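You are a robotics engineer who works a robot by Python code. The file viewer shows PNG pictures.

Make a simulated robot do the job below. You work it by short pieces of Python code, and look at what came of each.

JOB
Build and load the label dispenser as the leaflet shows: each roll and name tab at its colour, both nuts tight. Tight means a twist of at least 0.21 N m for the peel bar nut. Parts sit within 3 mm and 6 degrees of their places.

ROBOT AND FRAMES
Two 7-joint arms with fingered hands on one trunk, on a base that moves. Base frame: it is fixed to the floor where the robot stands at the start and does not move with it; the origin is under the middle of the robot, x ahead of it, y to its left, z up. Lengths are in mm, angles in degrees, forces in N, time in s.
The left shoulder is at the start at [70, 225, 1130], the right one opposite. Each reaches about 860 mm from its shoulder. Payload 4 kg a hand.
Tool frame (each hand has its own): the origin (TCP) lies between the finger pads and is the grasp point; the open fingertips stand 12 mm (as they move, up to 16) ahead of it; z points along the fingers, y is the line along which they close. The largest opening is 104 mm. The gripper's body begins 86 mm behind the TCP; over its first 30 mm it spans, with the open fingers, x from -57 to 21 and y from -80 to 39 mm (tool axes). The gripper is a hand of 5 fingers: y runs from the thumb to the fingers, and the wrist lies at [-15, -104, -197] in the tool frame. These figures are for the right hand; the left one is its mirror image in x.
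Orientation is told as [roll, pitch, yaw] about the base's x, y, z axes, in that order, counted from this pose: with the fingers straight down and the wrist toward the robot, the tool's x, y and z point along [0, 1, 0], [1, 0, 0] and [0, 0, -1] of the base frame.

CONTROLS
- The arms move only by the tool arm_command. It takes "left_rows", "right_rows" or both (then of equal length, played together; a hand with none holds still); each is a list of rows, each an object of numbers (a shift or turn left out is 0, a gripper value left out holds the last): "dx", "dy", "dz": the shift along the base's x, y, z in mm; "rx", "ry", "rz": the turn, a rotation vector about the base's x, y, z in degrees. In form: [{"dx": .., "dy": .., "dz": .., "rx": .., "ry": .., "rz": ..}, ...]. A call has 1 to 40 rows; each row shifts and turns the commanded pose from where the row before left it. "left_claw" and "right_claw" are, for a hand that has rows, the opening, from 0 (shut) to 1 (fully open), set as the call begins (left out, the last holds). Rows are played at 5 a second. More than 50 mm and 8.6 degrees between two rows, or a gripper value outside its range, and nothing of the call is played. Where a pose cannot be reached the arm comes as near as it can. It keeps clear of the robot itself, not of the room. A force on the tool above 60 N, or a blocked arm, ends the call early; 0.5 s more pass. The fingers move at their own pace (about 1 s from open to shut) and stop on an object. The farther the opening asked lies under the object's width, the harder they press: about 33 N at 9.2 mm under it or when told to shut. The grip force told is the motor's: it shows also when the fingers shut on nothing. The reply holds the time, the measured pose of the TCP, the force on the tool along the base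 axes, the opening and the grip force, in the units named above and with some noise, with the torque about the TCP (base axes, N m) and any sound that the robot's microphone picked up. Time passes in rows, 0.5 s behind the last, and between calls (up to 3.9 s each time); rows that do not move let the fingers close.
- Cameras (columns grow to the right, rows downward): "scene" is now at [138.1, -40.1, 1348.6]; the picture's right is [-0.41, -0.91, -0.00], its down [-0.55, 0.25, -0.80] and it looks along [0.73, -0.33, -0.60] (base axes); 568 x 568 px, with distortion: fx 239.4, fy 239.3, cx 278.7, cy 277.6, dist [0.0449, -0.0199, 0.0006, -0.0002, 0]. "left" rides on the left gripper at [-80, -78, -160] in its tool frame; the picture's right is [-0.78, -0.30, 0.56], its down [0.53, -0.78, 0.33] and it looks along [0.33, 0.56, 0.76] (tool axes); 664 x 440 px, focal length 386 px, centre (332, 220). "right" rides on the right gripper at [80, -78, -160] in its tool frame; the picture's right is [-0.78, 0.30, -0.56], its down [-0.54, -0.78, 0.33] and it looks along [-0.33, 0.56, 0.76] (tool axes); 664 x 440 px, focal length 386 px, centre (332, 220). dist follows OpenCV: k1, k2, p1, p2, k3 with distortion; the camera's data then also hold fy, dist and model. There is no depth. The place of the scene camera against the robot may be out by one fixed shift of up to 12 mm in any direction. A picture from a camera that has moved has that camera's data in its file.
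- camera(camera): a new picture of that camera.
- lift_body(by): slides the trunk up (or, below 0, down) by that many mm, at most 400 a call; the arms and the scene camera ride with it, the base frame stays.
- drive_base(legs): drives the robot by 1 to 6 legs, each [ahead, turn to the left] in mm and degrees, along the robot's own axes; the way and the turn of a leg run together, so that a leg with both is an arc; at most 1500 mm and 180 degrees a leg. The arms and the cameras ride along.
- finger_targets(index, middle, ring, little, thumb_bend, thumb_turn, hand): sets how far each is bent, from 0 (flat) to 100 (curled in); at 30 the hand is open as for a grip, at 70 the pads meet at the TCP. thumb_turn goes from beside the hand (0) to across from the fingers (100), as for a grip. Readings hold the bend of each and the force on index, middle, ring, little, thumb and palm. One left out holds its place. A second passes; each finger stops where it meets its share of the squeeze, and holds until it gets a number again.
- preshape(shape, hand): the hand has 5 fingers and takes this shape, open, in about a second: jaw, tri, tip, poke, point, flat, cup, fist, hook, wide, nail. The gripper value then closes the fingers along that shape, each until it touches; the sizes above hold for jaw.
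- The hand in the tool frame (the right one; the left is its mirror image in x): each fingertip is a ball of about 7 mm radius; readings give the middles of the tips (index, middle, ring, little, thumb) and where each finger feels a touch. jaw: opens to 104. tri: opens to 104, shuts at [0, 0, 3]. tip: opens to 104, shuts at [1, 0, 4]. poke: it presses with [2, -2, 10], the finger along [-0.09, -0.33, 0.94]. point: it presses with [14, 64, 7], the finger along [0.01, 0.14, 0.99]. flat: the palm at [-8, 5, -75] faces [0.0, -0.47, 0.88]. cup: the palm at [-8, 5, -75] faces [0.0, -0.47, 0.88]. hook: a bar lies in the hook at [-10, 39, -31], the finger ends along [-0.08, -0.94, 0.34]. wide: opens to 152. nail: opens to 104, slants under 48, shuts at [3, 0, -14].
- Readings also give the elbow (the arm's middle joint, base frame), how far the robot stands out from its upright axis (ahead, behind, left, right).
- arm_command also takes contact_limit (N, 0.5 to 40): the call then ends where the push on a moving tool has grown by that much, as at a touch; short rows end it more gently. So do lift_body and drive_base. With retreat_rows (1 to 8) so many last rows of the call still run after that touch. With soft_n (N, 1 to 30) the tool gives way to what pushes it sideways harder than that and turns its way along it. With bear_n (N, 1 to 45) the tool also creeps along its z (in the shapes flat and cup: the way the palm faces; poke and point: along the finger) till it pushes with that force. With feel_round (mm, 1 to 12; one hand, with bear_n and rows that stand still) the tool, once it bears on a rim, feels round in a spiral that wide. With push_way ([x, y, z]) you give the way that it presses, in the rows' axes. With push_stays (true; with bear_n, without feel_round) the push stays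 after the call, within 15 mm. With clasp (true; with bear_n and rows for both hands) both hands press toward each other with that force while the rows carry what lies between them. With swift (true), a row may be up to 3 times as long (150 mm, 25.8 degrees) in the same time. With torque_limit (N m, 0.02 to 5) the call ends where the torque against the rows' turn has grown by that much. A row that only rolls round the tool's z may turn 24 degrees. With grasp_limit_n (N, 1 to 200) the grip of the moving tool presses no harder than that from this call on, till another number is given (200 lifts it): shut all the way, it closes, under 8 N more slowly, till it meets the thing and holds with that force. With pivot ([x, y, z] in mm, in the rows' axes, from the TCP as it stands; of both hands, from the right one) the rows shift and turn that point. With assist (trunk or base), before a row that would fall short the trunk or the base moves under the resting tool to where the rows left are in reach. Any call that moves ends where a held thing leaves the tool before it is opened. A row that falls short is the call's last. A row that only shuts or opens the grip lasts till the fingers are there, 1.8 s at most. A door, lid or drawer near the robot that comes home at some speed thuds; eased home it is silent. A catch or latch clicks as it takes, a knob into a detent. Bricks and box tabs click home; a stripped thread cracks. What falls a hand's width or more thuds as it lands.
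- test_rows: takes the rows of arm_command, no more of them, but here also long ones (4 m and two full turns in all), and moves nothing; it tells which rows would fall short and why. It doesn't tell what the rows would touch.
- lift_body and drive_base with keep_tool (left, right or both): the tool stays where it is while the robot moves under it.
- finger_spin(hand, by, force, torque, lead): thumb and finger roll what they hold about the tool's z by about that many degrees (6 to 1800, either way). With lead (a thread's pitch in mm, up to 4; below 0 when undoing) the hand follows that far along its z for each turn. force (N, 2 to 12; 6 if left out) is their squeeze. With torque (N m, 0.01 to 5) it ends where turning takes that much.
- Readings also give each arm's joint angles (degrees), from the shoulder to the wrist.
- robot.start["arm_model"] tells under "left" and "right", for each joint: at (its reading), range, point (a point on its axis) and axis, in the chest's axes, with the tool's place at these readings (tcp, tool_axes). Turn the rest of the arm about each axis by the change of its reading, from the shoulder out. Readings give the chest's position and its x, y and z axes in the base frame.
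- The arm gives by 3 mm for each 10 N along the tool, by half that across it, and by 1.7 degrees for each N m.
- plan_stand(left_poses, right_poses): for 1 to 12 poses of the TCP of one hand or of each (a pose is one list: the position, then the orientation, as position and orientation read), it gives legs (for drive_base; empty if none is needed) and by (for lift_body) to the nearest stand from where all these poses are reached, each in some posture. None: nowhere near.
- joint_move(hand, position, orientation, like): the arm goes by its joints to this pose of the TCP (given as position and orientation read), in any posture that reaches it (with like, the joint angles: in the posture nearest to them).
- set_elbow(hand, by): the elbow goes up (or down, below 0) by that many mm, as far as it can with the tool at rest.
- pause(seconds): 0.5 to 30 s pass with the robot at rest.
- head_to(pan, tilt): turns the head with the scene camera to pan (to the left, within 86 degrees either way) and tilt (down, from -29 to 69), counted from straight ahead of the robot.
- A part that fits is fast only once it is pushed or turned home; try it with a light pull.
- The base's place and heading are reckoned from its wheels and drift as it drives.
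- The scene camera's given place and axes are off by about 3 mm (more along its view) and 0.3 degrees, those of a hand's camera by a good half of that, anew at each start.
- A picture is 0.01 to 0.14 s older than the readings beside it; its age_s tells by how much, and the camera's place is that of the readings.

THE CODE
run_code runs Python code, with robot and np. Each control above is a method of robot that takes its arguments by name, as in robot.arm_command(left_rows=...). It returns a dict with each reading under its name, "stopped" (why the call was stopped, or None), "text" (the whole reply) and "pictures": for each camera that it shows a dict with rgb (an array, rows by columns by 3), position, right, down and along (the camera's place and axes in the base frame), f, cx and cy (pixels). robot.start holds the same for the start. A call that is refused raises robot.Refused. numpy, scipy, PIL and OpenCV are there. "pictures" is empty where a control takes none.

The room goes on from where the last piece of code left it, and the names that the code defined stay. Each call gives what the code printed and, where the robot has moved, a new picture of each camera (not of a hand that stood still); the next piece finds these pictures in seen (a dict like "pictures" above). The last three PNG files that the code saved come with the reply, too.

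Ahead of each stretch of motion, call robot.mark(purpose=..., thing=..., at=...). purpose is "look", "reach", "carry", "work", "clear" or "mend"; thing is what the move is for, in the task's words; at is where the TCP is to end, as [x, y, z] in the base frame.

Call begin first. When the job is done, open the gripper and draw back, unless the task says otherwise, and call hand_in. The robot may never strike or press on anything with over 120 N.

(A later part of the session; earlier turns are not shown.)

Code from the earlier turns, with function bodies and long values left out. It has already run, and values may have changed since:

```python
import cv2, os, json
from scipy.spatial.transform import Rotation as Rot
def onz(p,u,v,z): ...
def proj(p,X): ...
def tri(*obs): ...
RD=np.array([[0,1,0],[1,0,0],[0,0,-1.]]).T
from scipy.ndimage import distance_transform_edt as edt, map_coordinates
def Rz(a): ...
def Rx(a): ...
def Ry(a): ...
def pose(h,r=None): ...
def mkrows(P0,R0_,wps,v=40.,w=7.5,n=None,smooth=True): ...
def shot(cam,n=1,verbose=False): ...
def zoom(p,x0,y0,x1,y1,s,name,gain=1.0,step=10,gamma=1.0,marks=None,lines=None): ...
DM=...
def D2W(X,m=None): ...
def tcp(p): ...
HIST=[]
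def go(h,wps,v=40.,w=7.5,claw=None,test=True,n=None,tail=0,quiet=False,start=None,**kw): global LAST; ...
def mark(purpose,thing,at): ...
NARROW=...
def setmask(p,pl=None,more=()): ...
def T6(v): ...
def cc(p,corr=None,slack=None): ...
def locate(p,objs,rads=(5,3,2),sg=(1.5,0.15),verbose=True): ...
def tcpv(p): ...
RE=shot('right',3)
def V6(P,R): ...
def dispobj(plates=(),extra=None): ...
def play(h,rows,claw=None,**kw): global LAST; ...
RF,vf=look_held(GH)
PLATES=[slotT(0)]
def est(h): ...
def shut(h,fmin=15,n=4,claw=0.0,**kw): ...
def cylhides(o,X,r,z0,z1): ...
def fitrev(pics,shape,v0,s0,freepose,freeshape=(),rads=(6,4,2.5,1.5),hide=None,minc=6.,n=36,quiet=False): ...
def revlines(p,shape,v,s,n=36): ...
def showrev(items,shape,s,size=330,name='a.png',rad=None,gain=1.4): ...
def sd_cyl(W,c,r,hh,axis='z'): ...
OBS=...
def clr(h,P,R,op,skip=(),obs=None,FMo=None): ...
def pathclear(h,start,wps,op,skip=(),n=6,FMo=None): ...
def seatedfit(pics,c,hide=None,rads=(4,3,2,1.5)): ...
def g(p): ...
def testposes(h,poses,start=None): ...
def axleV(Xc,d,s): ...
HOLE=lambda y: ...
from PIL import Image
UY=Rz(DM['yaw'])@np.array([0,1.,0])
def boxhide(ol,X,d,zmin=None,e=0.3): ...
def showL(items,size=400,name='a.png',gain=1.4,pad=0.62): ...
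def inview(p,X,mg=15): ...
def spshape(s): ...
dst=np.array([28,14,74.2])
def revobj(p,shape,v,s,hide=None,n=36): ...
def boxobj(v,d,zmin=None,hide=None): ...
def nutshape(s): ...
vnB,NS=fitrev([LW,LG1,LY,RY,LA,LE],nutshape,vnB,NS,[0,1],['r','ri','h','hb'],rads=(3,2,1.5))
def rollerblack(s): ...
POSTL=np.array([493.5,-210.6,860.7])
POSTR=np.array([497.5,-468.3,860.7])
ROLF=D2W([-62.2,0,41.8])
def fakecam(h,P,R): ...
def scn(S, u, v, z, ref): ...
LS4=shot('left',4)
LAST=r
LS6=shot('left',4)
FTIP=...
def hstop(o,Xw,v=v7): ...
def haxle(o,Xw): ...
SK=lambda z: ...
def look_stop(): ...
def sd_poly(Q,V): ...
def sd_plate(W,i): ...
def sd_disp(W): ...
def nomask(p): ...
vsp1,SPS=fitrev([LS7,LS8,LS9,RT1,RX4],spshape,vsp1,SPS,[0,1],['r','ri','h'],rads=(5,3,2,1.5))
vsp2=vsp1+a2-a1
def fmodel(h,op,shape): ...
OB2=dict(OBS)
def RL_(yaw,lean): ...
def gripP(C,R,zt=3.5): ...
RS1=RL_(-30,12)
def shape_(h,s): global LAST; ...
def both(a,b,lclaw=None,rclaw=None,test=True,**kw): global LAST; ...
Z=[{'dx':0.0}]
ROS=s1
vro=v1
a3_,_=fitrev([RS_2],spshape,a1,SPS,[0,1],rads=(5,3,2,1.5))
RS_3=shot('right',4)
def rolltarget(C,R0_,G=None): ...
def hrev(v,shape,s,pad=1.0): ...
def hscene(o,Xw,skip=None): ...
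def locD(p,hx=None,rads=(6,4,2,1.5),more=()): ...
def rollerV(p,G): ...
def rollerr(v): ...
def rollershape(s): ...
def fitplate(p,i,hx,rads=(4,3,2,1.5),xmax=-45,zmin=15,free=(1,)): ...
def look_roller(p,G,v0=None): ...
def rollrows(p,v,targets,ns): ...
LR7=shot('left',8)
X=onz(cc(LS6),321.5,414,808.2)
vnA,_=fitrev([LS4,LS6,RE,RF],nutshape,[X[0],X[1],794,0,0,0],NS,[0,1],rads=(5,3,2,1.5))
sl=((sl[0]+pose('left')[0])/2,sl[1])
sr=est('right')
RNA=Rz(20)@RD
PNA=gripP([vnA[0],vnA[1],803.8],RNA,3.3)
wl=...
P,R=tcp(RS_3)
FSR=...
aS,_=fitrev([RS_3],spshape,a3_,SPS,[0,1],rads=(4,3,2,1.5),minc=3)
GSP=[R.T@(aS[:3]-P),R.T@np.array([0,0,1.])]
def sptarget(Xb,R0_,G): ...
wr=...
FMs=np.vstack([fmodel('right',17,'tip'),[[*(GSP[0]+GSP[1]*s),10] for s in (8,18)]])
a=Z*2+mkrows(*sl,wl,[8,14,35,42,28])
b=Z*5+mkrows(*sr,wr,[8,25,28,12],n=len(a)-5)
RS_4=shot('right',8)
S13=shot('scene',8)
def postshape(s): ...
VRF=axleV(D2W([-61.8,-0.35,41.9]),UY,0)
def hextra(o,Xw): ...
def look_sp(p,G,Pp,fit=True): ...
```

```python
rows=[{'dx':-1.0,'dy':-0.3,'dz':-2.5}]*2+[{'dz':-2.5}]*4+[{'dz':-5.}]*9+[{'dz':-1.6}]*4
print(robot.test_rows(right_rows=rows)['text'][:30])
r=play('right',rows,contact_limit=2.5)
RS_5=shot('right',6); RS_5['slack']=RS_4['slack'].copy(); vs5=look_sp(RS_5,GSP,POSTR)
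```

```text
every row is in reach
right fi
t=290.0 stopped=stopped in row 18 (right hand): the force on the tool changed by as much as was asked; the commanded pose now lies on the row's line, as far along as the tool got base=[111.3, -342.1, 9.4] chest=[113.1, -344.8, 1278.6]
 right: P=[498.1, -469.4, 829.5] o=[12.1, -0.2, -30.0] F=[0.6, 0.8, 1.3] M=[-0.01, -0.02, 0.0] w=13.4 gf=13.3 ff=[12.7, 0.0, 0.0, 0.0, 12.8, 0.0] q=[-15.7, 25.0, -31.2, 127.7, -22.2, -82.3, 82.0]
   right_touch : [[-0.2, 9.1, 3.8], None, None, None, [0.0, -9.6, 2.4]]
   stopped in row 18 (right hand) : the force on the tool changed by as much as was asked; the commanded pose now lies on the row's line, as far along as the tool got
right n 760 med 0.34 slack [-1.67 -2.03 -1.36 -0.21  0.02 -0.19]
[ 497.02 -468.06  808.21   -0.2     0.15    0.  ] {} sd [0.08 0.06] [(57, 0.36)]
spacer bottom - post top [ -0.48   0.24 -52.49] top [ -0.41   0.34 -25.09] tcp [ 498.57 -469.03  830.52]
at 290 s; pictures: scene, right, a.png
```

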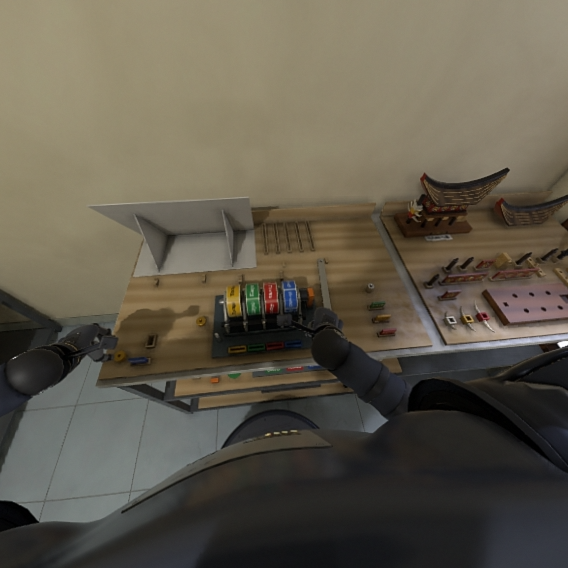

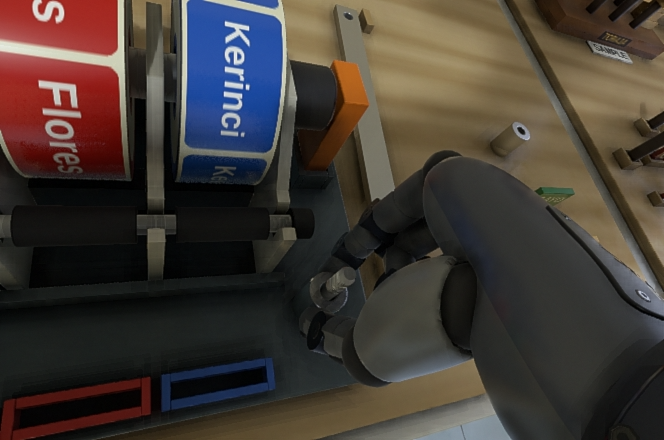

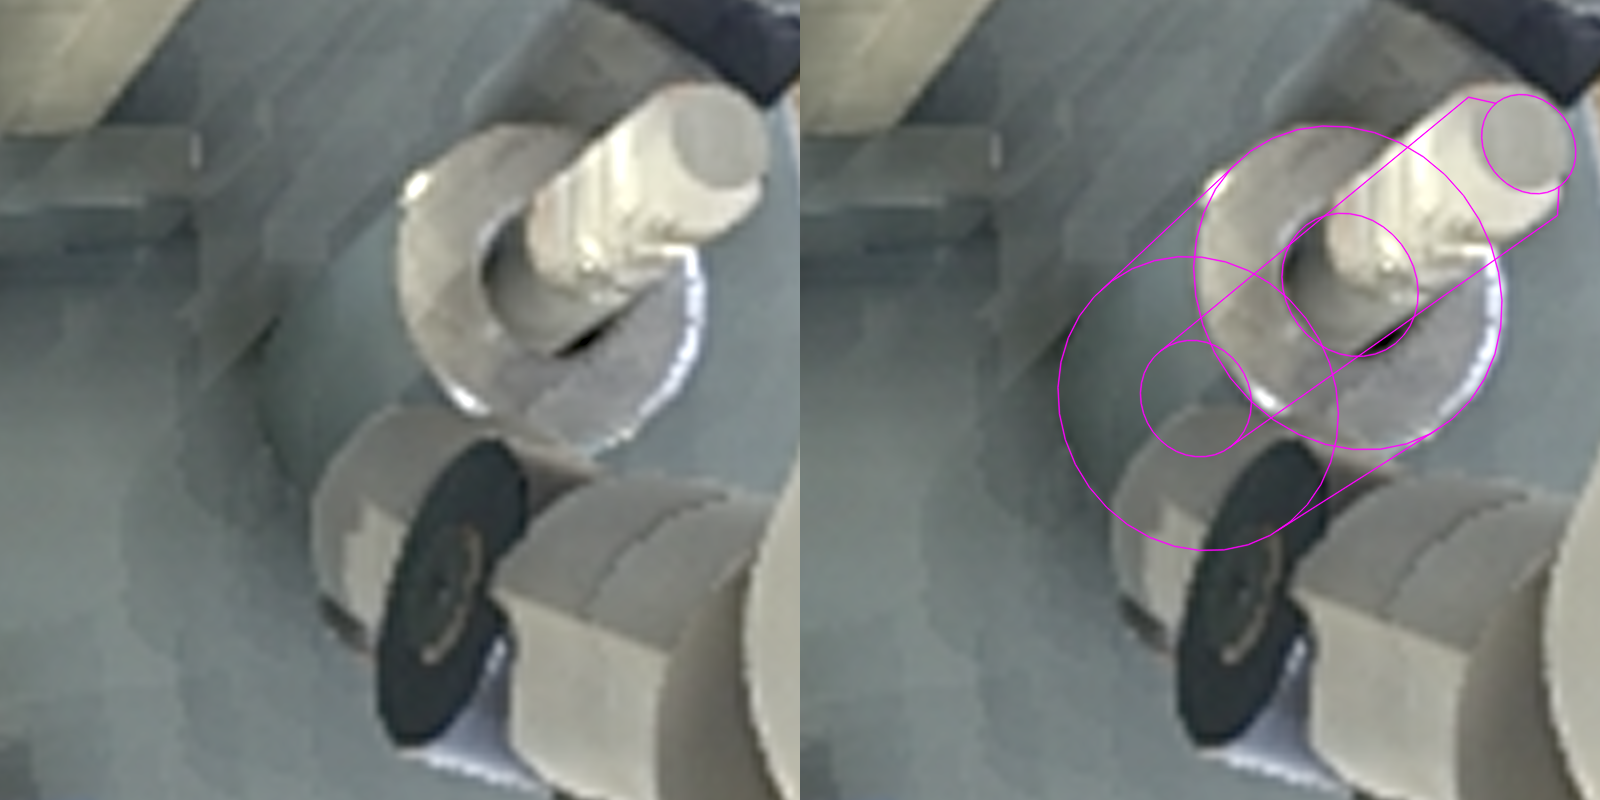

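```python
OBS['sp']=lambda W:sd_cyl(W,[vsp2[0],vsp2[1],808],10,14); OBS['spR']=lambda W:sd_cyl(W,[POSTR[0],POSTR[1],820.7],10,13.8)
sr=est('right'); RS2=RL_(0,11); PS2=gripP([vsp2[0],vsp2[1],821.4-7.5],RS2)
wr=[(sr[0]+[0,0,36],sr[1]),(sr[0]+[8,-22,58],sr[1]),(np.array([580,-630,880.]),RL_(-10,11)),(PS2+[-4,4,38],RS2),(PS2+[0,0,14],RS2)]
print(pathclear('right',sr,wr+[(PS2,RS2)],36,FMo=fmodel('right',36,'tip'),skip=('sp',)))
RSL=RL_(90,11); PL_=gripP([POSTL[0],POSTL[1],806.9+19.9],RSL)
print(clr('right',PL_,RSL,17,FMo=fmodel('right',17,'tip')),clr('right',PL_,RSL,30,FMo=fmodel('right',30,'tip')))
print(testposes('right',wr+[(PS2,RS2),(PS2+[0,0,50],RS2),(np.array([500,-520,900.]),RL_(30,11)),(np.array([470,-330,905.]),RL_(65,11)),(PL_+[0,0,64],RSL),(PL_,RSL)]))
mark('reach','spacer',PS2)
r=play('right',Z*2+mkrows(*sr,wr,[12,18,36,26,10]),claw=0.35)
RS_6=shot('right',6); nomask(RS_6)
P,R=tcp(RS_6); a6,_=fitrev([RS_6],spshape,vsp2,SPS,[0,1],rads=(6,4,3,2,1.5)); print(P,pose('right')[0])
showrev([(RS_6,a6)],spshape,SPS,name='b.png')
```

```text
(6.2, 'postR', 7, 0, np.float64(0.17))
(3.9, 'postL', 7) (3.9, 'postL', 7)
every row is in reach
t=295.1 stopped=None base=[111.3, -342.1, 9.4] chest=[113.4, -345.1, 1278.8]
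 right: P=[632.4, -691.8, 831.2] o=[11.1, 0.4, 0.0] F=[-0.8, -0.4, 0.6] M=[0.0, 0.01, -0.03] w=36.5 gf=0.0 ff=[0.0, 0.0, 0.1, 0.0, 0.1, 0.0] q=[-10.3, 63.9, -13.8, 99.4, 48.3, -34.9, 34.8]
[ 632.59 -690.32  794.      0.      0.      0.  ] {} sd [0.05 0.04] [(92, 0.14)]
[ 632.15 -691.12  830.97] [ 632.4 -691.8  831.2]
at 295 s; pictures: scene, right, b.png
```

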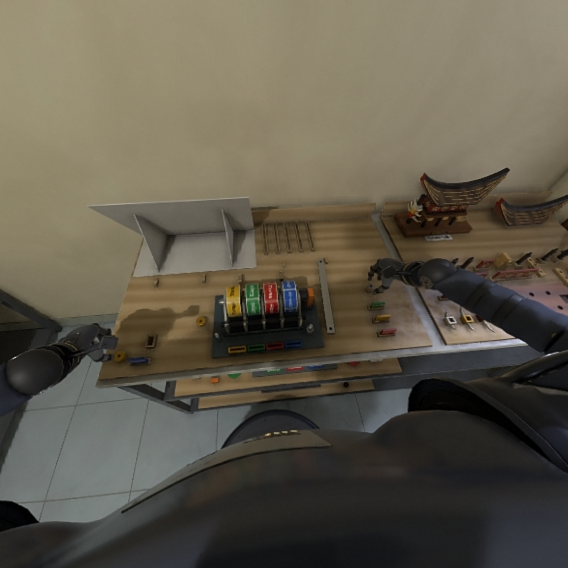

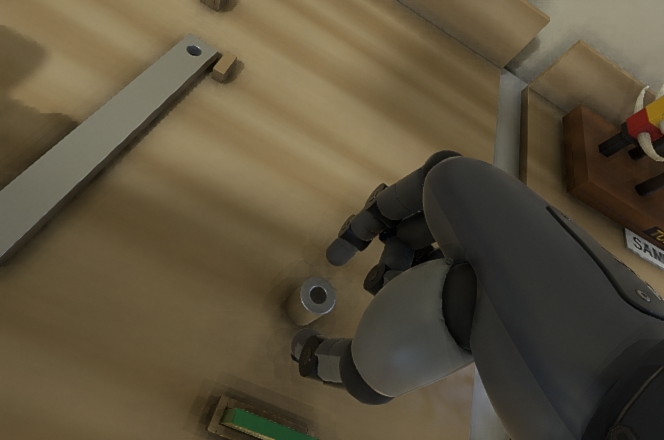

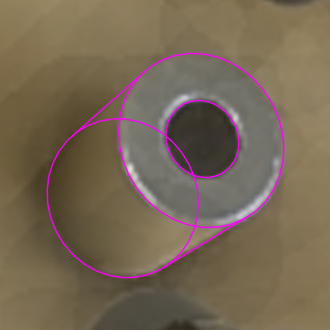

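```python
PS2=gripP([a6[0],a6[1],821.4-7.5],RS2)
r=play('right',mkrows(P,R,[(PS2,RS2)],4))
r=shut('right',fmin=6,n=4,grasp_limit_n=13)
RS_7=shot('right',6); setmask(RS_7,NARROW,FSR); P,R=tcp(RS_7)
aS,_=fitrev([RS_7],spshape,a6,SPS,[0,1],rads=(4,3,2,1.5),minc=3); GSP2=[R.T@(aS[:3]-P),R.T@np.array([0,0,1.])]; print(GSP2,GSP2[0]+GSP2[1]*19.9)
sr=est('right')
wr=[(sr[0]+[0,0,22],sr[1]),sptarget([590,-640,858],RL_(12,11),GSP2),sptarget([490,-520,885],RL_(38,11),GSP2),sptarget([470,-350,888],RL_(68,11),GSP2),sptarget([486,-235,882],RL_(87,11),GSP2),sptarget([POSTL[0],POSTL[1],869],RSL,GSP2)]
FMs=np.vstack([fmodel('right',17,'tip'),[[*(GSP2[0]+GSP2[1]*s),10] for s in (8,18)]])
print(pathclear('right',sr,wr,17,skip=('sp','table'),FMo=FMs), testposes('right',wr))
```

```text
t=296.4 stopped=None base=[111.3, -342.1, 9.4] chest=[113.3, -345.1, 1278.8]
 right: P=[632.7, -690.9, 817.6] o=[11.1, -0.2, 0.0] F=[-0.2, 0.9, -0.2] M=[0.0, -0.01, -0.01] w=36.5 gf=0.2 ff=[0.0, 0.0, 0.1, 0.0, 0.0, 0.0] q=[-9.8, 62.0, -14.7, 97.6, 47.1, -33.5, 33.8]
t=298.9 stopped=None base=[111.3, -342.1, 9.4] chest=[113.3, -345.1, 1278.8]
 right: P=[632.7, -690.8, 817.2] o=[11.1, -0.1, 0.0] F=[-0.3, -0.3, 0.0] M=[-0.01, 0.03, 0.02] w=16.5 gf=5.9 ff=[4.6, 0.0, 0.1, 0.0, 4.8, 0.0] q=[-9.8, 61.9, -14.8, 97.5, 47.1, -33.5, 33.8]
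  tips [[0.8, 12.9, 4.1], [-7.6, -3.1, -58.2], [-25.4, -4.9, -64.4], [-36.5, -6.0, -69.9], [-0.4, -16.7, 1.7]]
   left_mean force : [0.18, 0.11, -0.06]
   right_mean force : [-0.14, -0.05, -0.13]
   right_touch : [[1.9, 9.5, 3.9], None, None, None, [2.2, -10.7, 3.5]]
Traceback (most recent call last):
  File "code158", line 4, in <module>
    r=shut('right',fmin=6,n=4,grasp_limit_n=13)
  File "code60", line 7, in shut
    if r[h+'_finger forces'][4]<fmin: raise RuntimeError('no grip')
                                      ^^^^^^^^^^^^^^^^^^^^^^^^^^^^^
RuntimeError: no grip
at 299 s; pictures: scene, right
```

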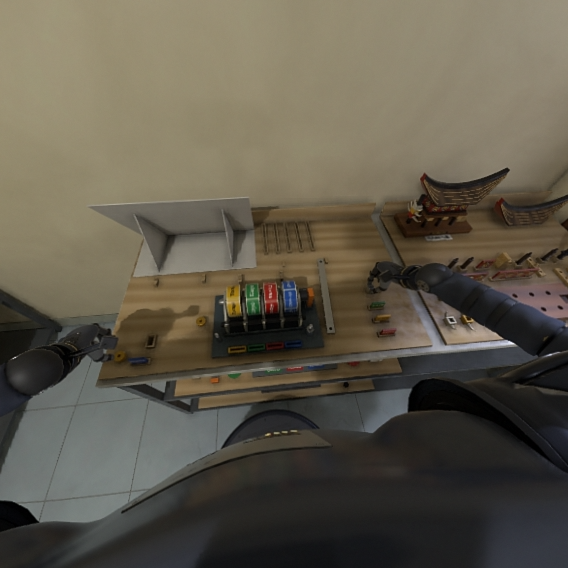

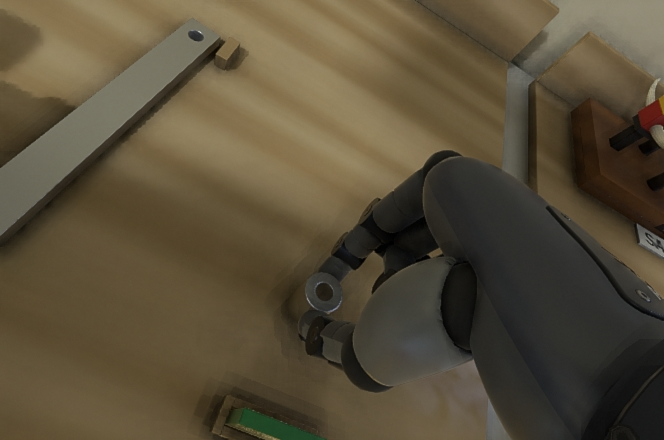

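```python
RS_7=shot('right',8); setmask(RS_7,NARROW,FSR); P,R=tcp(RS_7)
f=np.ones((440,664),np.uint8); cv2.fillPoly(f,[np.array(q,np.int32) for q in FSR],0); f[:,352:]=0; RS_7['sd']=edt(f)
aS,_=fitrev([RS_7],spshape,a6,SPS,[0,1],rads=(6,4,3,2,1.5),minc=3); print(R.T@(aS[:3]+[0,0,19.9]-P))
aT,_=fitrev([RS_7],spshape,aS,SPS,[0,1,3,4],rads=(3,2,1.5),minc=2.5); T=T6(aT); print(R.T@(T[0]+T[1][:,2]*19.9-P))
c=cc(RS_7); tips=np.array(LAST['right_fingertips'])@R.T+P
Image.fromarray(np.hstack([zoom(c,275,245,375,345,8,None,2.2,0,0.65,lines=L_) for L_ in (None,revlines(RS_7,spshape,aS,SPS))]+[zoom(cc(RS_3),275,245,375,345,8,None,2.2,0,0.65)])).save('a.png')
print(robot.camera(camera='right')['text'][:900])
```

```text
[ 629.45 -690.33  794.      0.      0.      0.  ] {} sd [0.06 0.05] [(69, 0.16)]
[ 1.56 -2.77  3.24]
[ 629.4  -691.1   794.     -1.64    0.18    0.  ] {} sd [0.25 0.12 0.28 0.53] [(74, 0.19)]
[ 1.36 -2.76  3.21]
taken
at 299 s; pictures: none, as the robot has not moved
```

View a.png

```text
The path a.png is not an absolute path, it should start with `/`. Maybe you meant /a.png?
```

```python
import os; print(os.getcwd())
Image.fromarray(np.hstack([zoom(c,275,245,375,345,6,None,2.2,0,0.65,lines=L_) for L_ in (None,revlines(RS_7,spshape,aS,SPS))]+[zoom(cc(RS_3),275,245,375,345,6,None,2.2,0,0.65)])).save('d.png')
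for r_ in HIST[-4:]: print(r_['time_s'],r_['right_grip_force'],r_['right_grip_width'],r_['right_finger forces'],r_['right_fingertips'][0],r_['right_fingertips'][4],r_.get('right_touch'))
print(HIST[-1]['text'][:1200])
```

```text
/workdir/runs/start0
296.4 0.2 36.5 [0.0, 0.0, 0.1, 0.0, 0.0, 0.0] [0.0, 24.2, 4.3] [-0.7, -25.9, 2.8] None
298.3 5.8 16.5 [4.8, 0.0, 0.1, 0.1, 4.7, 0.0] [0.8, 12.9, 4.1] [-0.4, -16.7, 1.7] [[1.9, 9.4, 4.7], None, None, None, [1.4, -11.8, 2.8]]
298.6 5.8 16.5 [4.8, 0.1, 0.1, 0.1, 4.7, 0.1] [0.8, 12.9, 4.1] [-0.4, -16.7, 1.7] [[2.3, 8.9, 3.7], None, None, None, [2.0, -10.9, 3.4]]
298.9 5.9 16.5 [4.6, 0.0, 0.1, 0.0, 4.8, 0.0] [0.8, 12.9, 4.1] [-0.4, -16.7, 1.7] [[1.9, 9.5, 3.9], None, None, None, [2.2, -10.7, 3.5]]
time_s: 298.9
left_position: [476.9, 56.3, 852.5]
left_orientation: [-0.5, 0.1, 20.0]
left_ft_force: [-0.3, -0.4, 0.4]
left_mean force: [0.18, 0.11, -0.06]
left_moment: [-0.03, -0.02, 0.0]
left_grip_width: 20.7
left_grip_force: 0.0
left_shape: tri
left_bend: [63.0, 63.0, 95.0, 96.0, 62.0, 100.0]
left_finger forces: [0.0, 0.0, 0.0, 0.1, 0.0, 0.1]
left_fingertips: [[-8.3, 17.4, 4.0], [9.1, 15.7, 4.1], [24.4, -7.0, -56.8], [36.5, -7.5, -62.3], [-0.1, -17.3, 2.7]]
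left_joint angles: [18.3, 73.0, -56.9, 120.1, 15.5, -54.0, 79.0]
left_elbow: [144.6, 202.5, 1174.7]
right_position: [632.7, -690.8, 817.2]
right_orientation: [11.1, -0.1, 0.0]
right_ft_force: [-0.3, -0.3, 0.0]
right_mean force: [-0.14, -0.05, -0.13]
right_moment: [-0.01, 0.03, 0.02]
right_grip_width: 16.5
right_grip_force: 5.9
right_shape: tip
right_bend: [65.0, 100.0, 100.0, 100.0, 62.0, 100.0]
right_finger forces: [4.6, 0.0, 0.1, 0.0, 4.8, 0.0]
right_fingertips: [[0.8, 12.9, 4.1], [-7.6, -3.1, -58.2], [-25.4, -4.9, -64.4], [-36.5, -6.0, -69.9], [-0.4, -16.7, 1.7]]
right_touch: [[1.9, 9.5, 3.9], -, -, -, [2.2, -10.7, 3.5]]
right_joint angles: [-9.8, 61.9, -14.8, 97.5, 47.1, -33.5, 33.8]
right_elbow: [255.0, -842.0, 1121.1]
r
at 299 s; pictures: d.png
```

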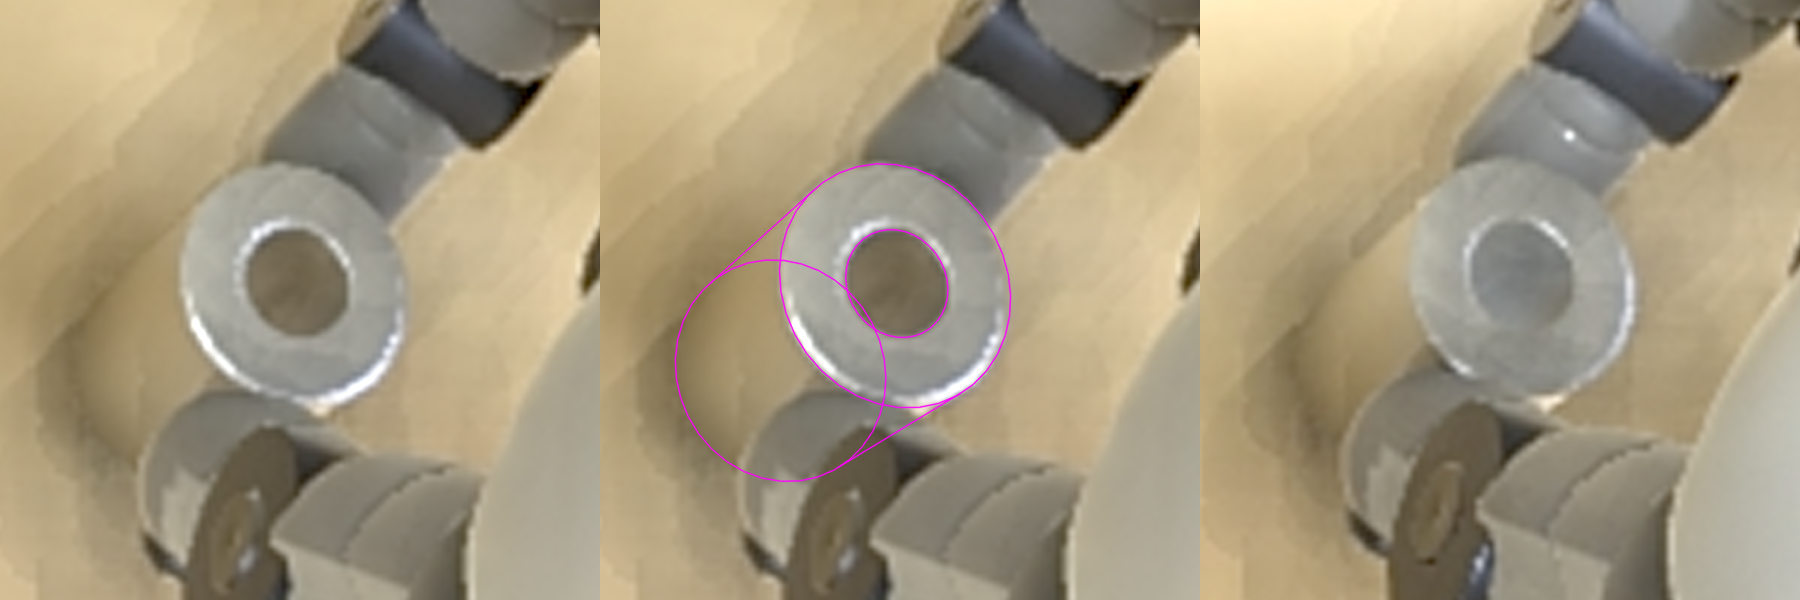

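```python
GSP2=[R.T@(aS[:3]-P),R.T@np.array([0,0,1.])]
sr=est('right')
wr=[(sr[0]+[0,0,22],sr[1]),sptarget([595,-640,858],RL_(12,11),GSP2),sptarget([490,-520,885],RL_(38,11),GSP2),sptarget([470,-350,888],RL_(68,11),GSP2),sptarget([486,-235,882],RL_(87,11),GSP2),sptarget([POSTL[0],POSTL[1],869],RSL,GSP2)]
FMs=np.vstack([fmodel('right',17,'tip'),[[*(GSP2[0]+GSP2[1]*s),10] for s in (8,18)]])
pc=pathclear('right',sr,wr,17,skip=('sp','table'),FMo=FMs); print(pc); assert pc[0]>4
mark('carry','spacer',PL_)
r=go('right',wr,v=[8,25,38,40,30,10],start=sr)
RS_8=shot('right',8); vs8=look_sp(RS_8,GSP2,POSTL)
```

```text
(6.0, 'postL', 38, 5, np.float64(1.0))
t=304.1 stopped=None base=[111.3, -342.1, 9.4] chest=[113.2, -345.3, 1278.8]
 right: P=[497.1, -207.6, 891.9] o=[11.1, -0.2, 90.1] F=[-0.7, 0.0, -0.4] M=[0.04, -0.01, -0.03] w=14.5 gf=5.9 ff=[4.3, 0.0, 0.0, 0.1, 4.5, 0.0] q=[36.5, 14.9, -57.6, 96.7, 61.6, -71.9, -18.5]
  true [ 496.09 -208.7   892.58] [10.89 -0.26 90.16] err [ 0.44 -0.86  0.8 ]
   right_touch [[3.3, 9.9, 4.4], None, None, None, [2.2, -11.4, 3.5]]
right n 291 med 0.33 slack [-1.19 -2.61  0.55  0.06 -0.05 -0.04]
[ 490.31 -209.37  869.99    0.13   -0.15    0.  ] {} sd [0.05 0.06] [(72, 0.26)]
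spacer bottom - post top [-3.19  1.23  9.29] top [-3.26  1.16 36.69] tcp [ 493.73 -206.6   892.79]
at 304 s; pictures: scene, right, a.png
```

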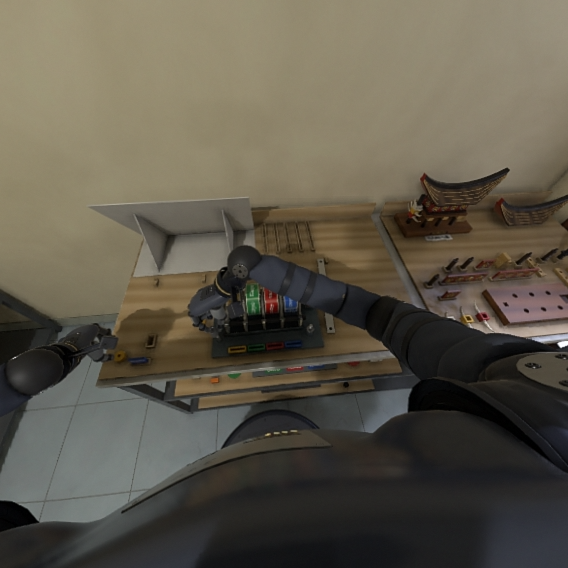

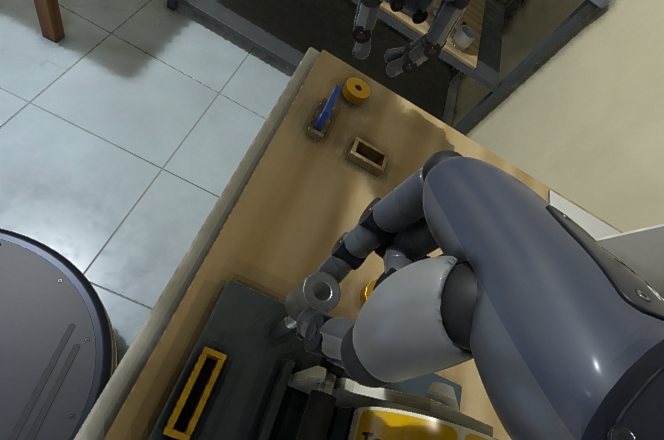

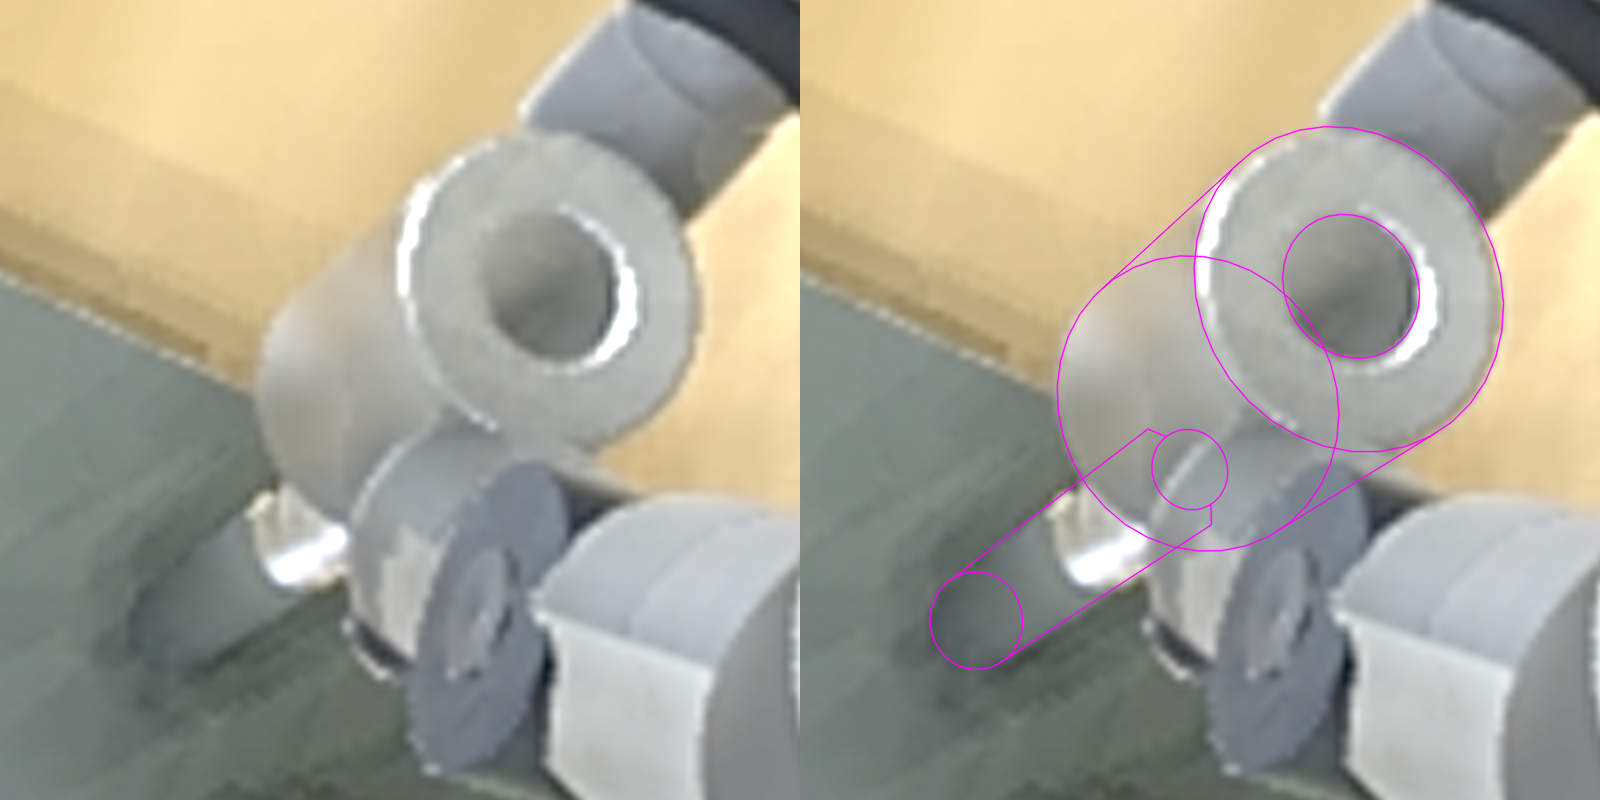

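```python
rows=[{'dx':1.65,'dy':-0.6,'dz':-2.5}]*2+[{'dz':-2.5}]*4+[{'dz':-5.}]*9+[{'dz':-1.6}]*4
r=play('right',rows,contact_limit=2.5)
RS_9=shot('right',6); RS_9['slack']=RS_8['slack'].copy(); P,R=tcpv(RS_8); T=T6(vs8); GSP2=[R.T@(T[0]-P),R.T@T[1][:,2]]; vs9=look_sp(RS_9,GSP2,POSTL)
```

```text
t=305.7 stopped=stopped in row 5 (right hand): the force on the tool changed by as much as was asked; the commanded pose now lies on the row's line, as far along as the tool got base=[111.3, -342.1, 9.4] chest=[113.3, -344.9, 1278.8]
 right: P=[498.3, -208.2, 883.3] o=[11.1, -0.2, 90.1] F=[0.0, 0.5, -1.0] M=[-0.01, 0.0, -0.02] w=12.9 gf=6.5 ff=[0.0, 0.0, 0.1, 0.1, 0.0, 0.0] q=[36.2, 14.9, -57.6, 95.2, 61.7, -71.0, -20.0]
   stopped in row 5 (right hand) : the force on the tool changed by as much as was asked; the commanded pose now lies on the row's line, as far along as the tool got
right n 271 med 0.29 slack [-1.16 -2.28  0.5   0.03 -0.04 -0.09]
[ 494.64 -210.19  861.75    0.15   -0.04    0.  ] {} sd [0.1  0.11] [(25, 0.42)]
spacer bottom - post top [1.14 0.41 1.05] top [ 1.12  0.34 28.45] tcp [ 497.59 -207.32  884.54]
at 306 s; pictures: scene, right, a.png
```

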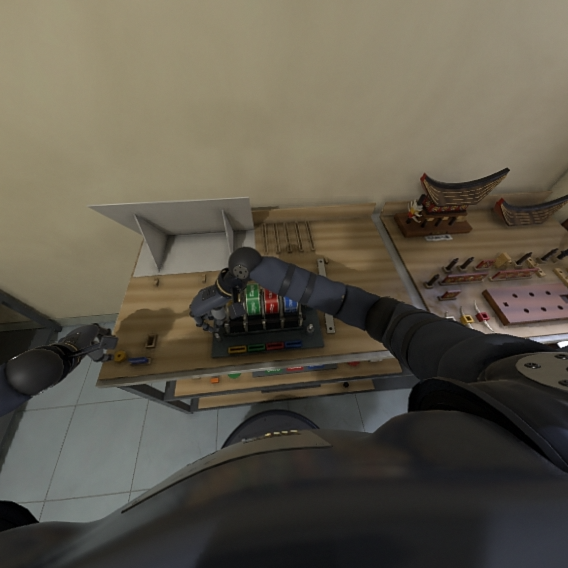

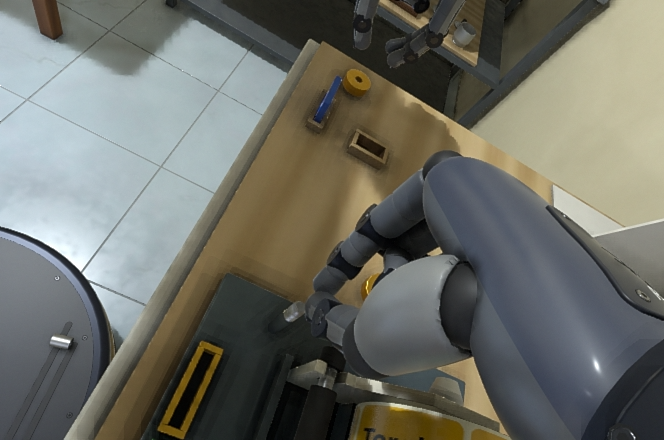

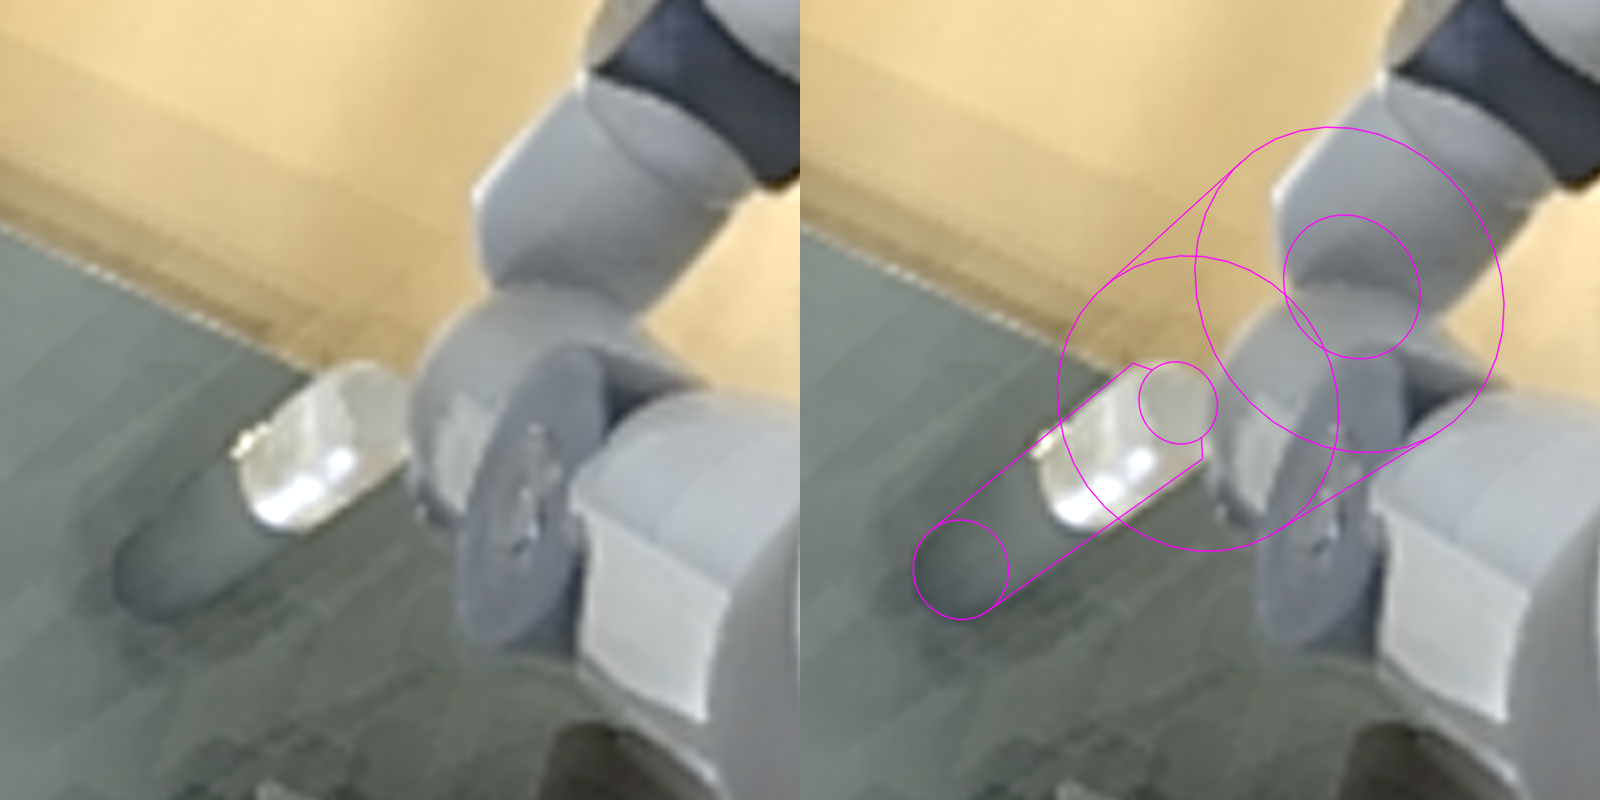

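```python
print(HIST[-1]['text'][-900:])
RD_1=shot('right',1); S14=shot('scene',6); RD_2=shot('right',6)
a=zoom(RD_2,0,200,200,440,4,None,1.0,10,1.0); b=zoom(RD_1,0,200,200,440,4,None,1.0,10,1.0)
Image.fromarray(np.hstack([b,a])).save('a.png')
zoom(S14,180,370,380,470,6,'b.png',1.6,10,0.8);
print(robot.start.keys())
```

```text
ht_grip_width: 12.9
right_grip_force: 6.5
right_shape: tip
right_bend: [71.0, 100.0, 100.0, 100.0, 64.0, 100.0]
right_finger forces: [0.0, 0.0, 0.1, 0.1, 0.0, 0.0]
right_fingertips: [[2.2, 5.2, 2.0], [-7.5, -2.0, -59.4], [-25.6, -4.6, -66.7], [-36.8, -6.6, -70.8], [1.7, -8.6, -0.1]]
right_joint angles: [36.2, 14.9, -57.6, 95.2, 61.7, -71.0, -20.0]
right_elbow: [425.4, -593.2, 1024.7]
right joints allow a turn about the tool's z of: [100.0, -150.0]
trunk travel left (down, up): [-774.0, 166.0]
robot x, y, heading: [111.3, -342.1, 9.4]
stands out: [492.0, 270.0, 610.0, 365.0]
chest position: [113.3, -344.9, 1278.8]
chest axes: [[0.9876, 0.1567, -0.0001], [-0.1567, 0.9876, -0.0001], [0.0, 0.0001, 1.0]]
head pan, tilt: [-14.0, 55.0]
stopped in row 5 (right hand): the force on the tool changed by as much as was asked; the commanded pose now lies on the row's line, as far along as the tool got
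dict_keys(['stopped', 'text', 'time_s', 'left_position', 'left_orientation', 'left_ft_force', 'left_moment', 'left_grip_width', 'left_grip_force', 'left_shape', 'left_bend', 'left_finger forces', 'left_fingertips', 'left_joint angles', 'left_elbow', 'right_position', 'right_orientation', 'right_ft_force', 'right_moment', 'right_grip_width', 'right_grip_force', 'right_shape', 'right_bend', 'right_finger forces', 'right_fingertips', 'right_joint angles', 'right_elbow', 'trunk travel left (down, up)', 'robot x, y, heading', 'stands out', 'chest position', 'chest axes', 'head pan, tilt', 'pictures', 'arm_model'])
at 306 s; pictures: a.png, b.png
```

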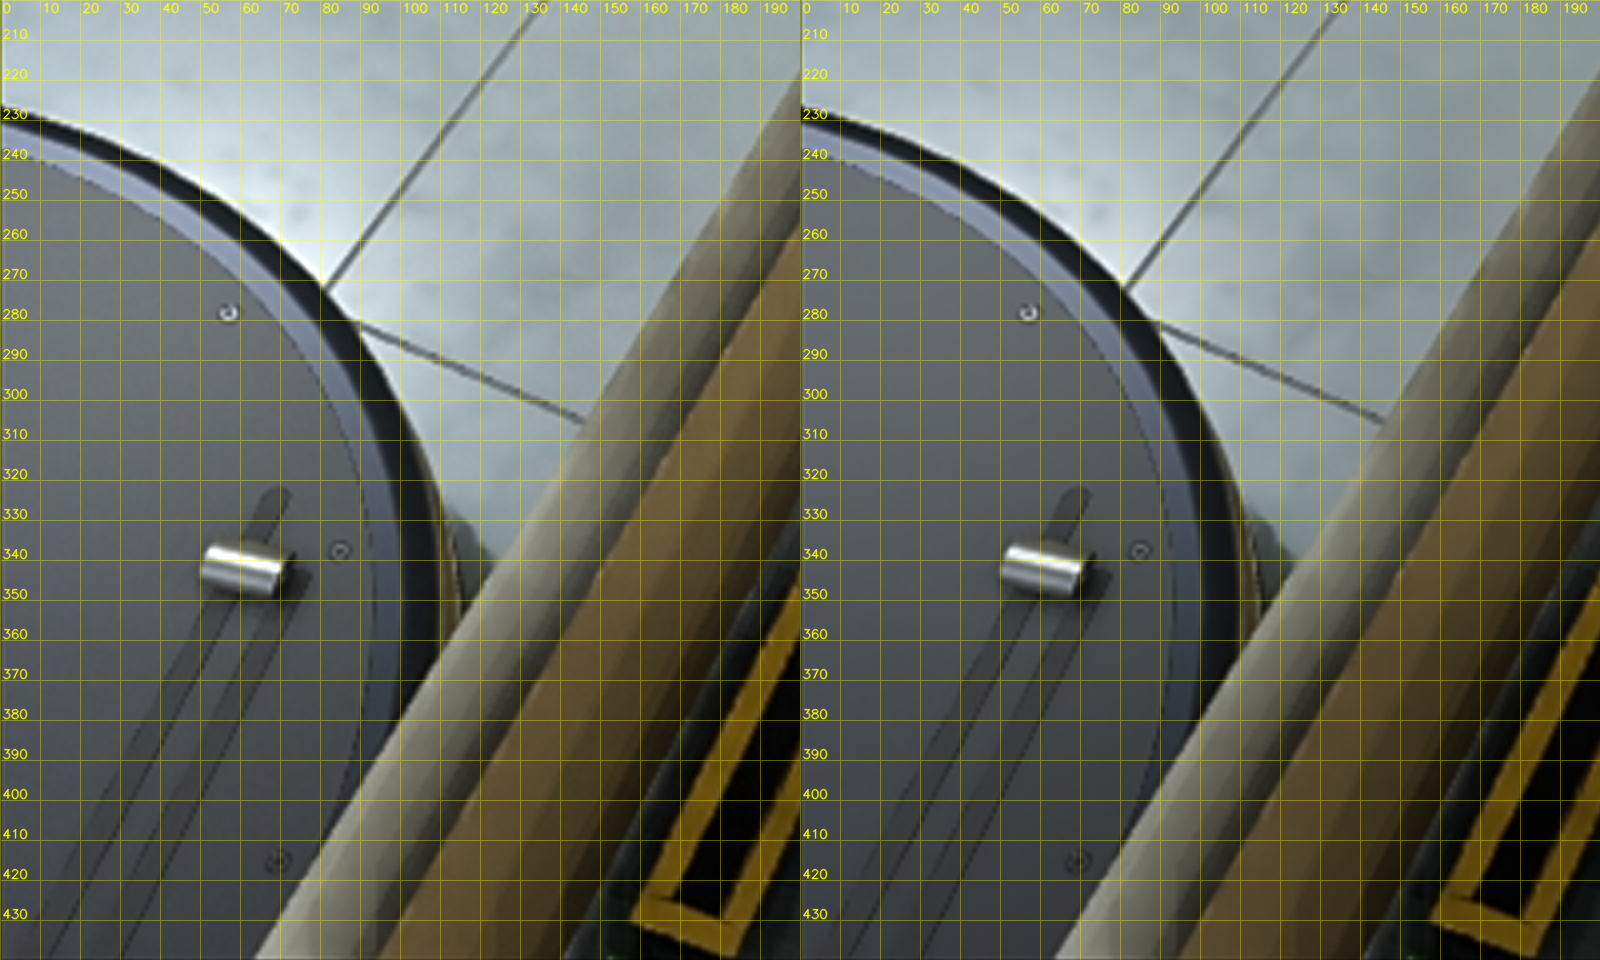

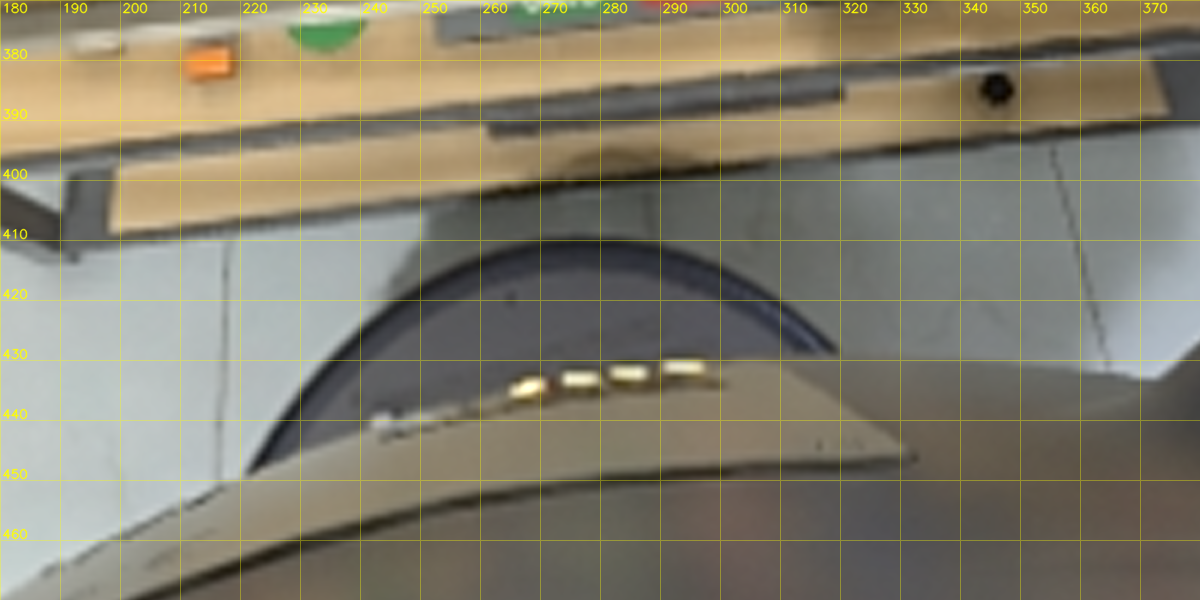

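```python
RD_2['slack']=RS_9['slack'].copy(); c=cc(RD_2)
print(c['position'],S14['position'])
X,e=tri((c,60.5,342.3),(S14,243.5,440.5)); print(X,e)
# deck rim points in the right picture -> circle radius versus assumed height
rim=[(0,226.5),(30,235),(55,248),(75,265),(90,283),(102,305),(108,325),(110,345)]
for z in (150,200,250,300,350,400):
    Q=np.array([onz(c,u,v,z) for u,v in rim]); print(z,np.round(np.hypot(Q[:,0]-111.3,Q[:,1]+342.1)),onz(c,60.5,342.3,z+10))
zoom(RD_2,40,320,90,365,18,'a.png',1.3,5,0.9);
zoom(S14,225,425,275,455,20,'b.png',1.6,5,0.8);
```

```text
[ 449.85 -286.83 1057.03] [ 241.  -343.4 1469.4]
[ 277.22 -216.96  329.02] [7.7, 7.7]
150 [300. 295. 288. 279. 273. 268. 264. 261.] [ 238.51 -210.16  160.  ]
200 [281. 280. 276. 271. 268. 266. 265. 263.] [ 250.29 -214.43  210.  ]
250 [263. 265. 266. 265. 265. 265. 266. 265.] [ 262.07 -218.71  260.  ]
300 [246. 253. 257. 259. 262. 265. 267. 268.] [ 273.85 -222.98  310.  ]
350 [232. 242. 249. 255. 260. 266. 270. 272.] [ 285.63 -227.25  360.  ]
400 [220. 233. 244. 252. 260. 267. 272. 275.] [ 297.41 -231.53  410.  ]
at 306 s; pictures: a.png, b.png
```

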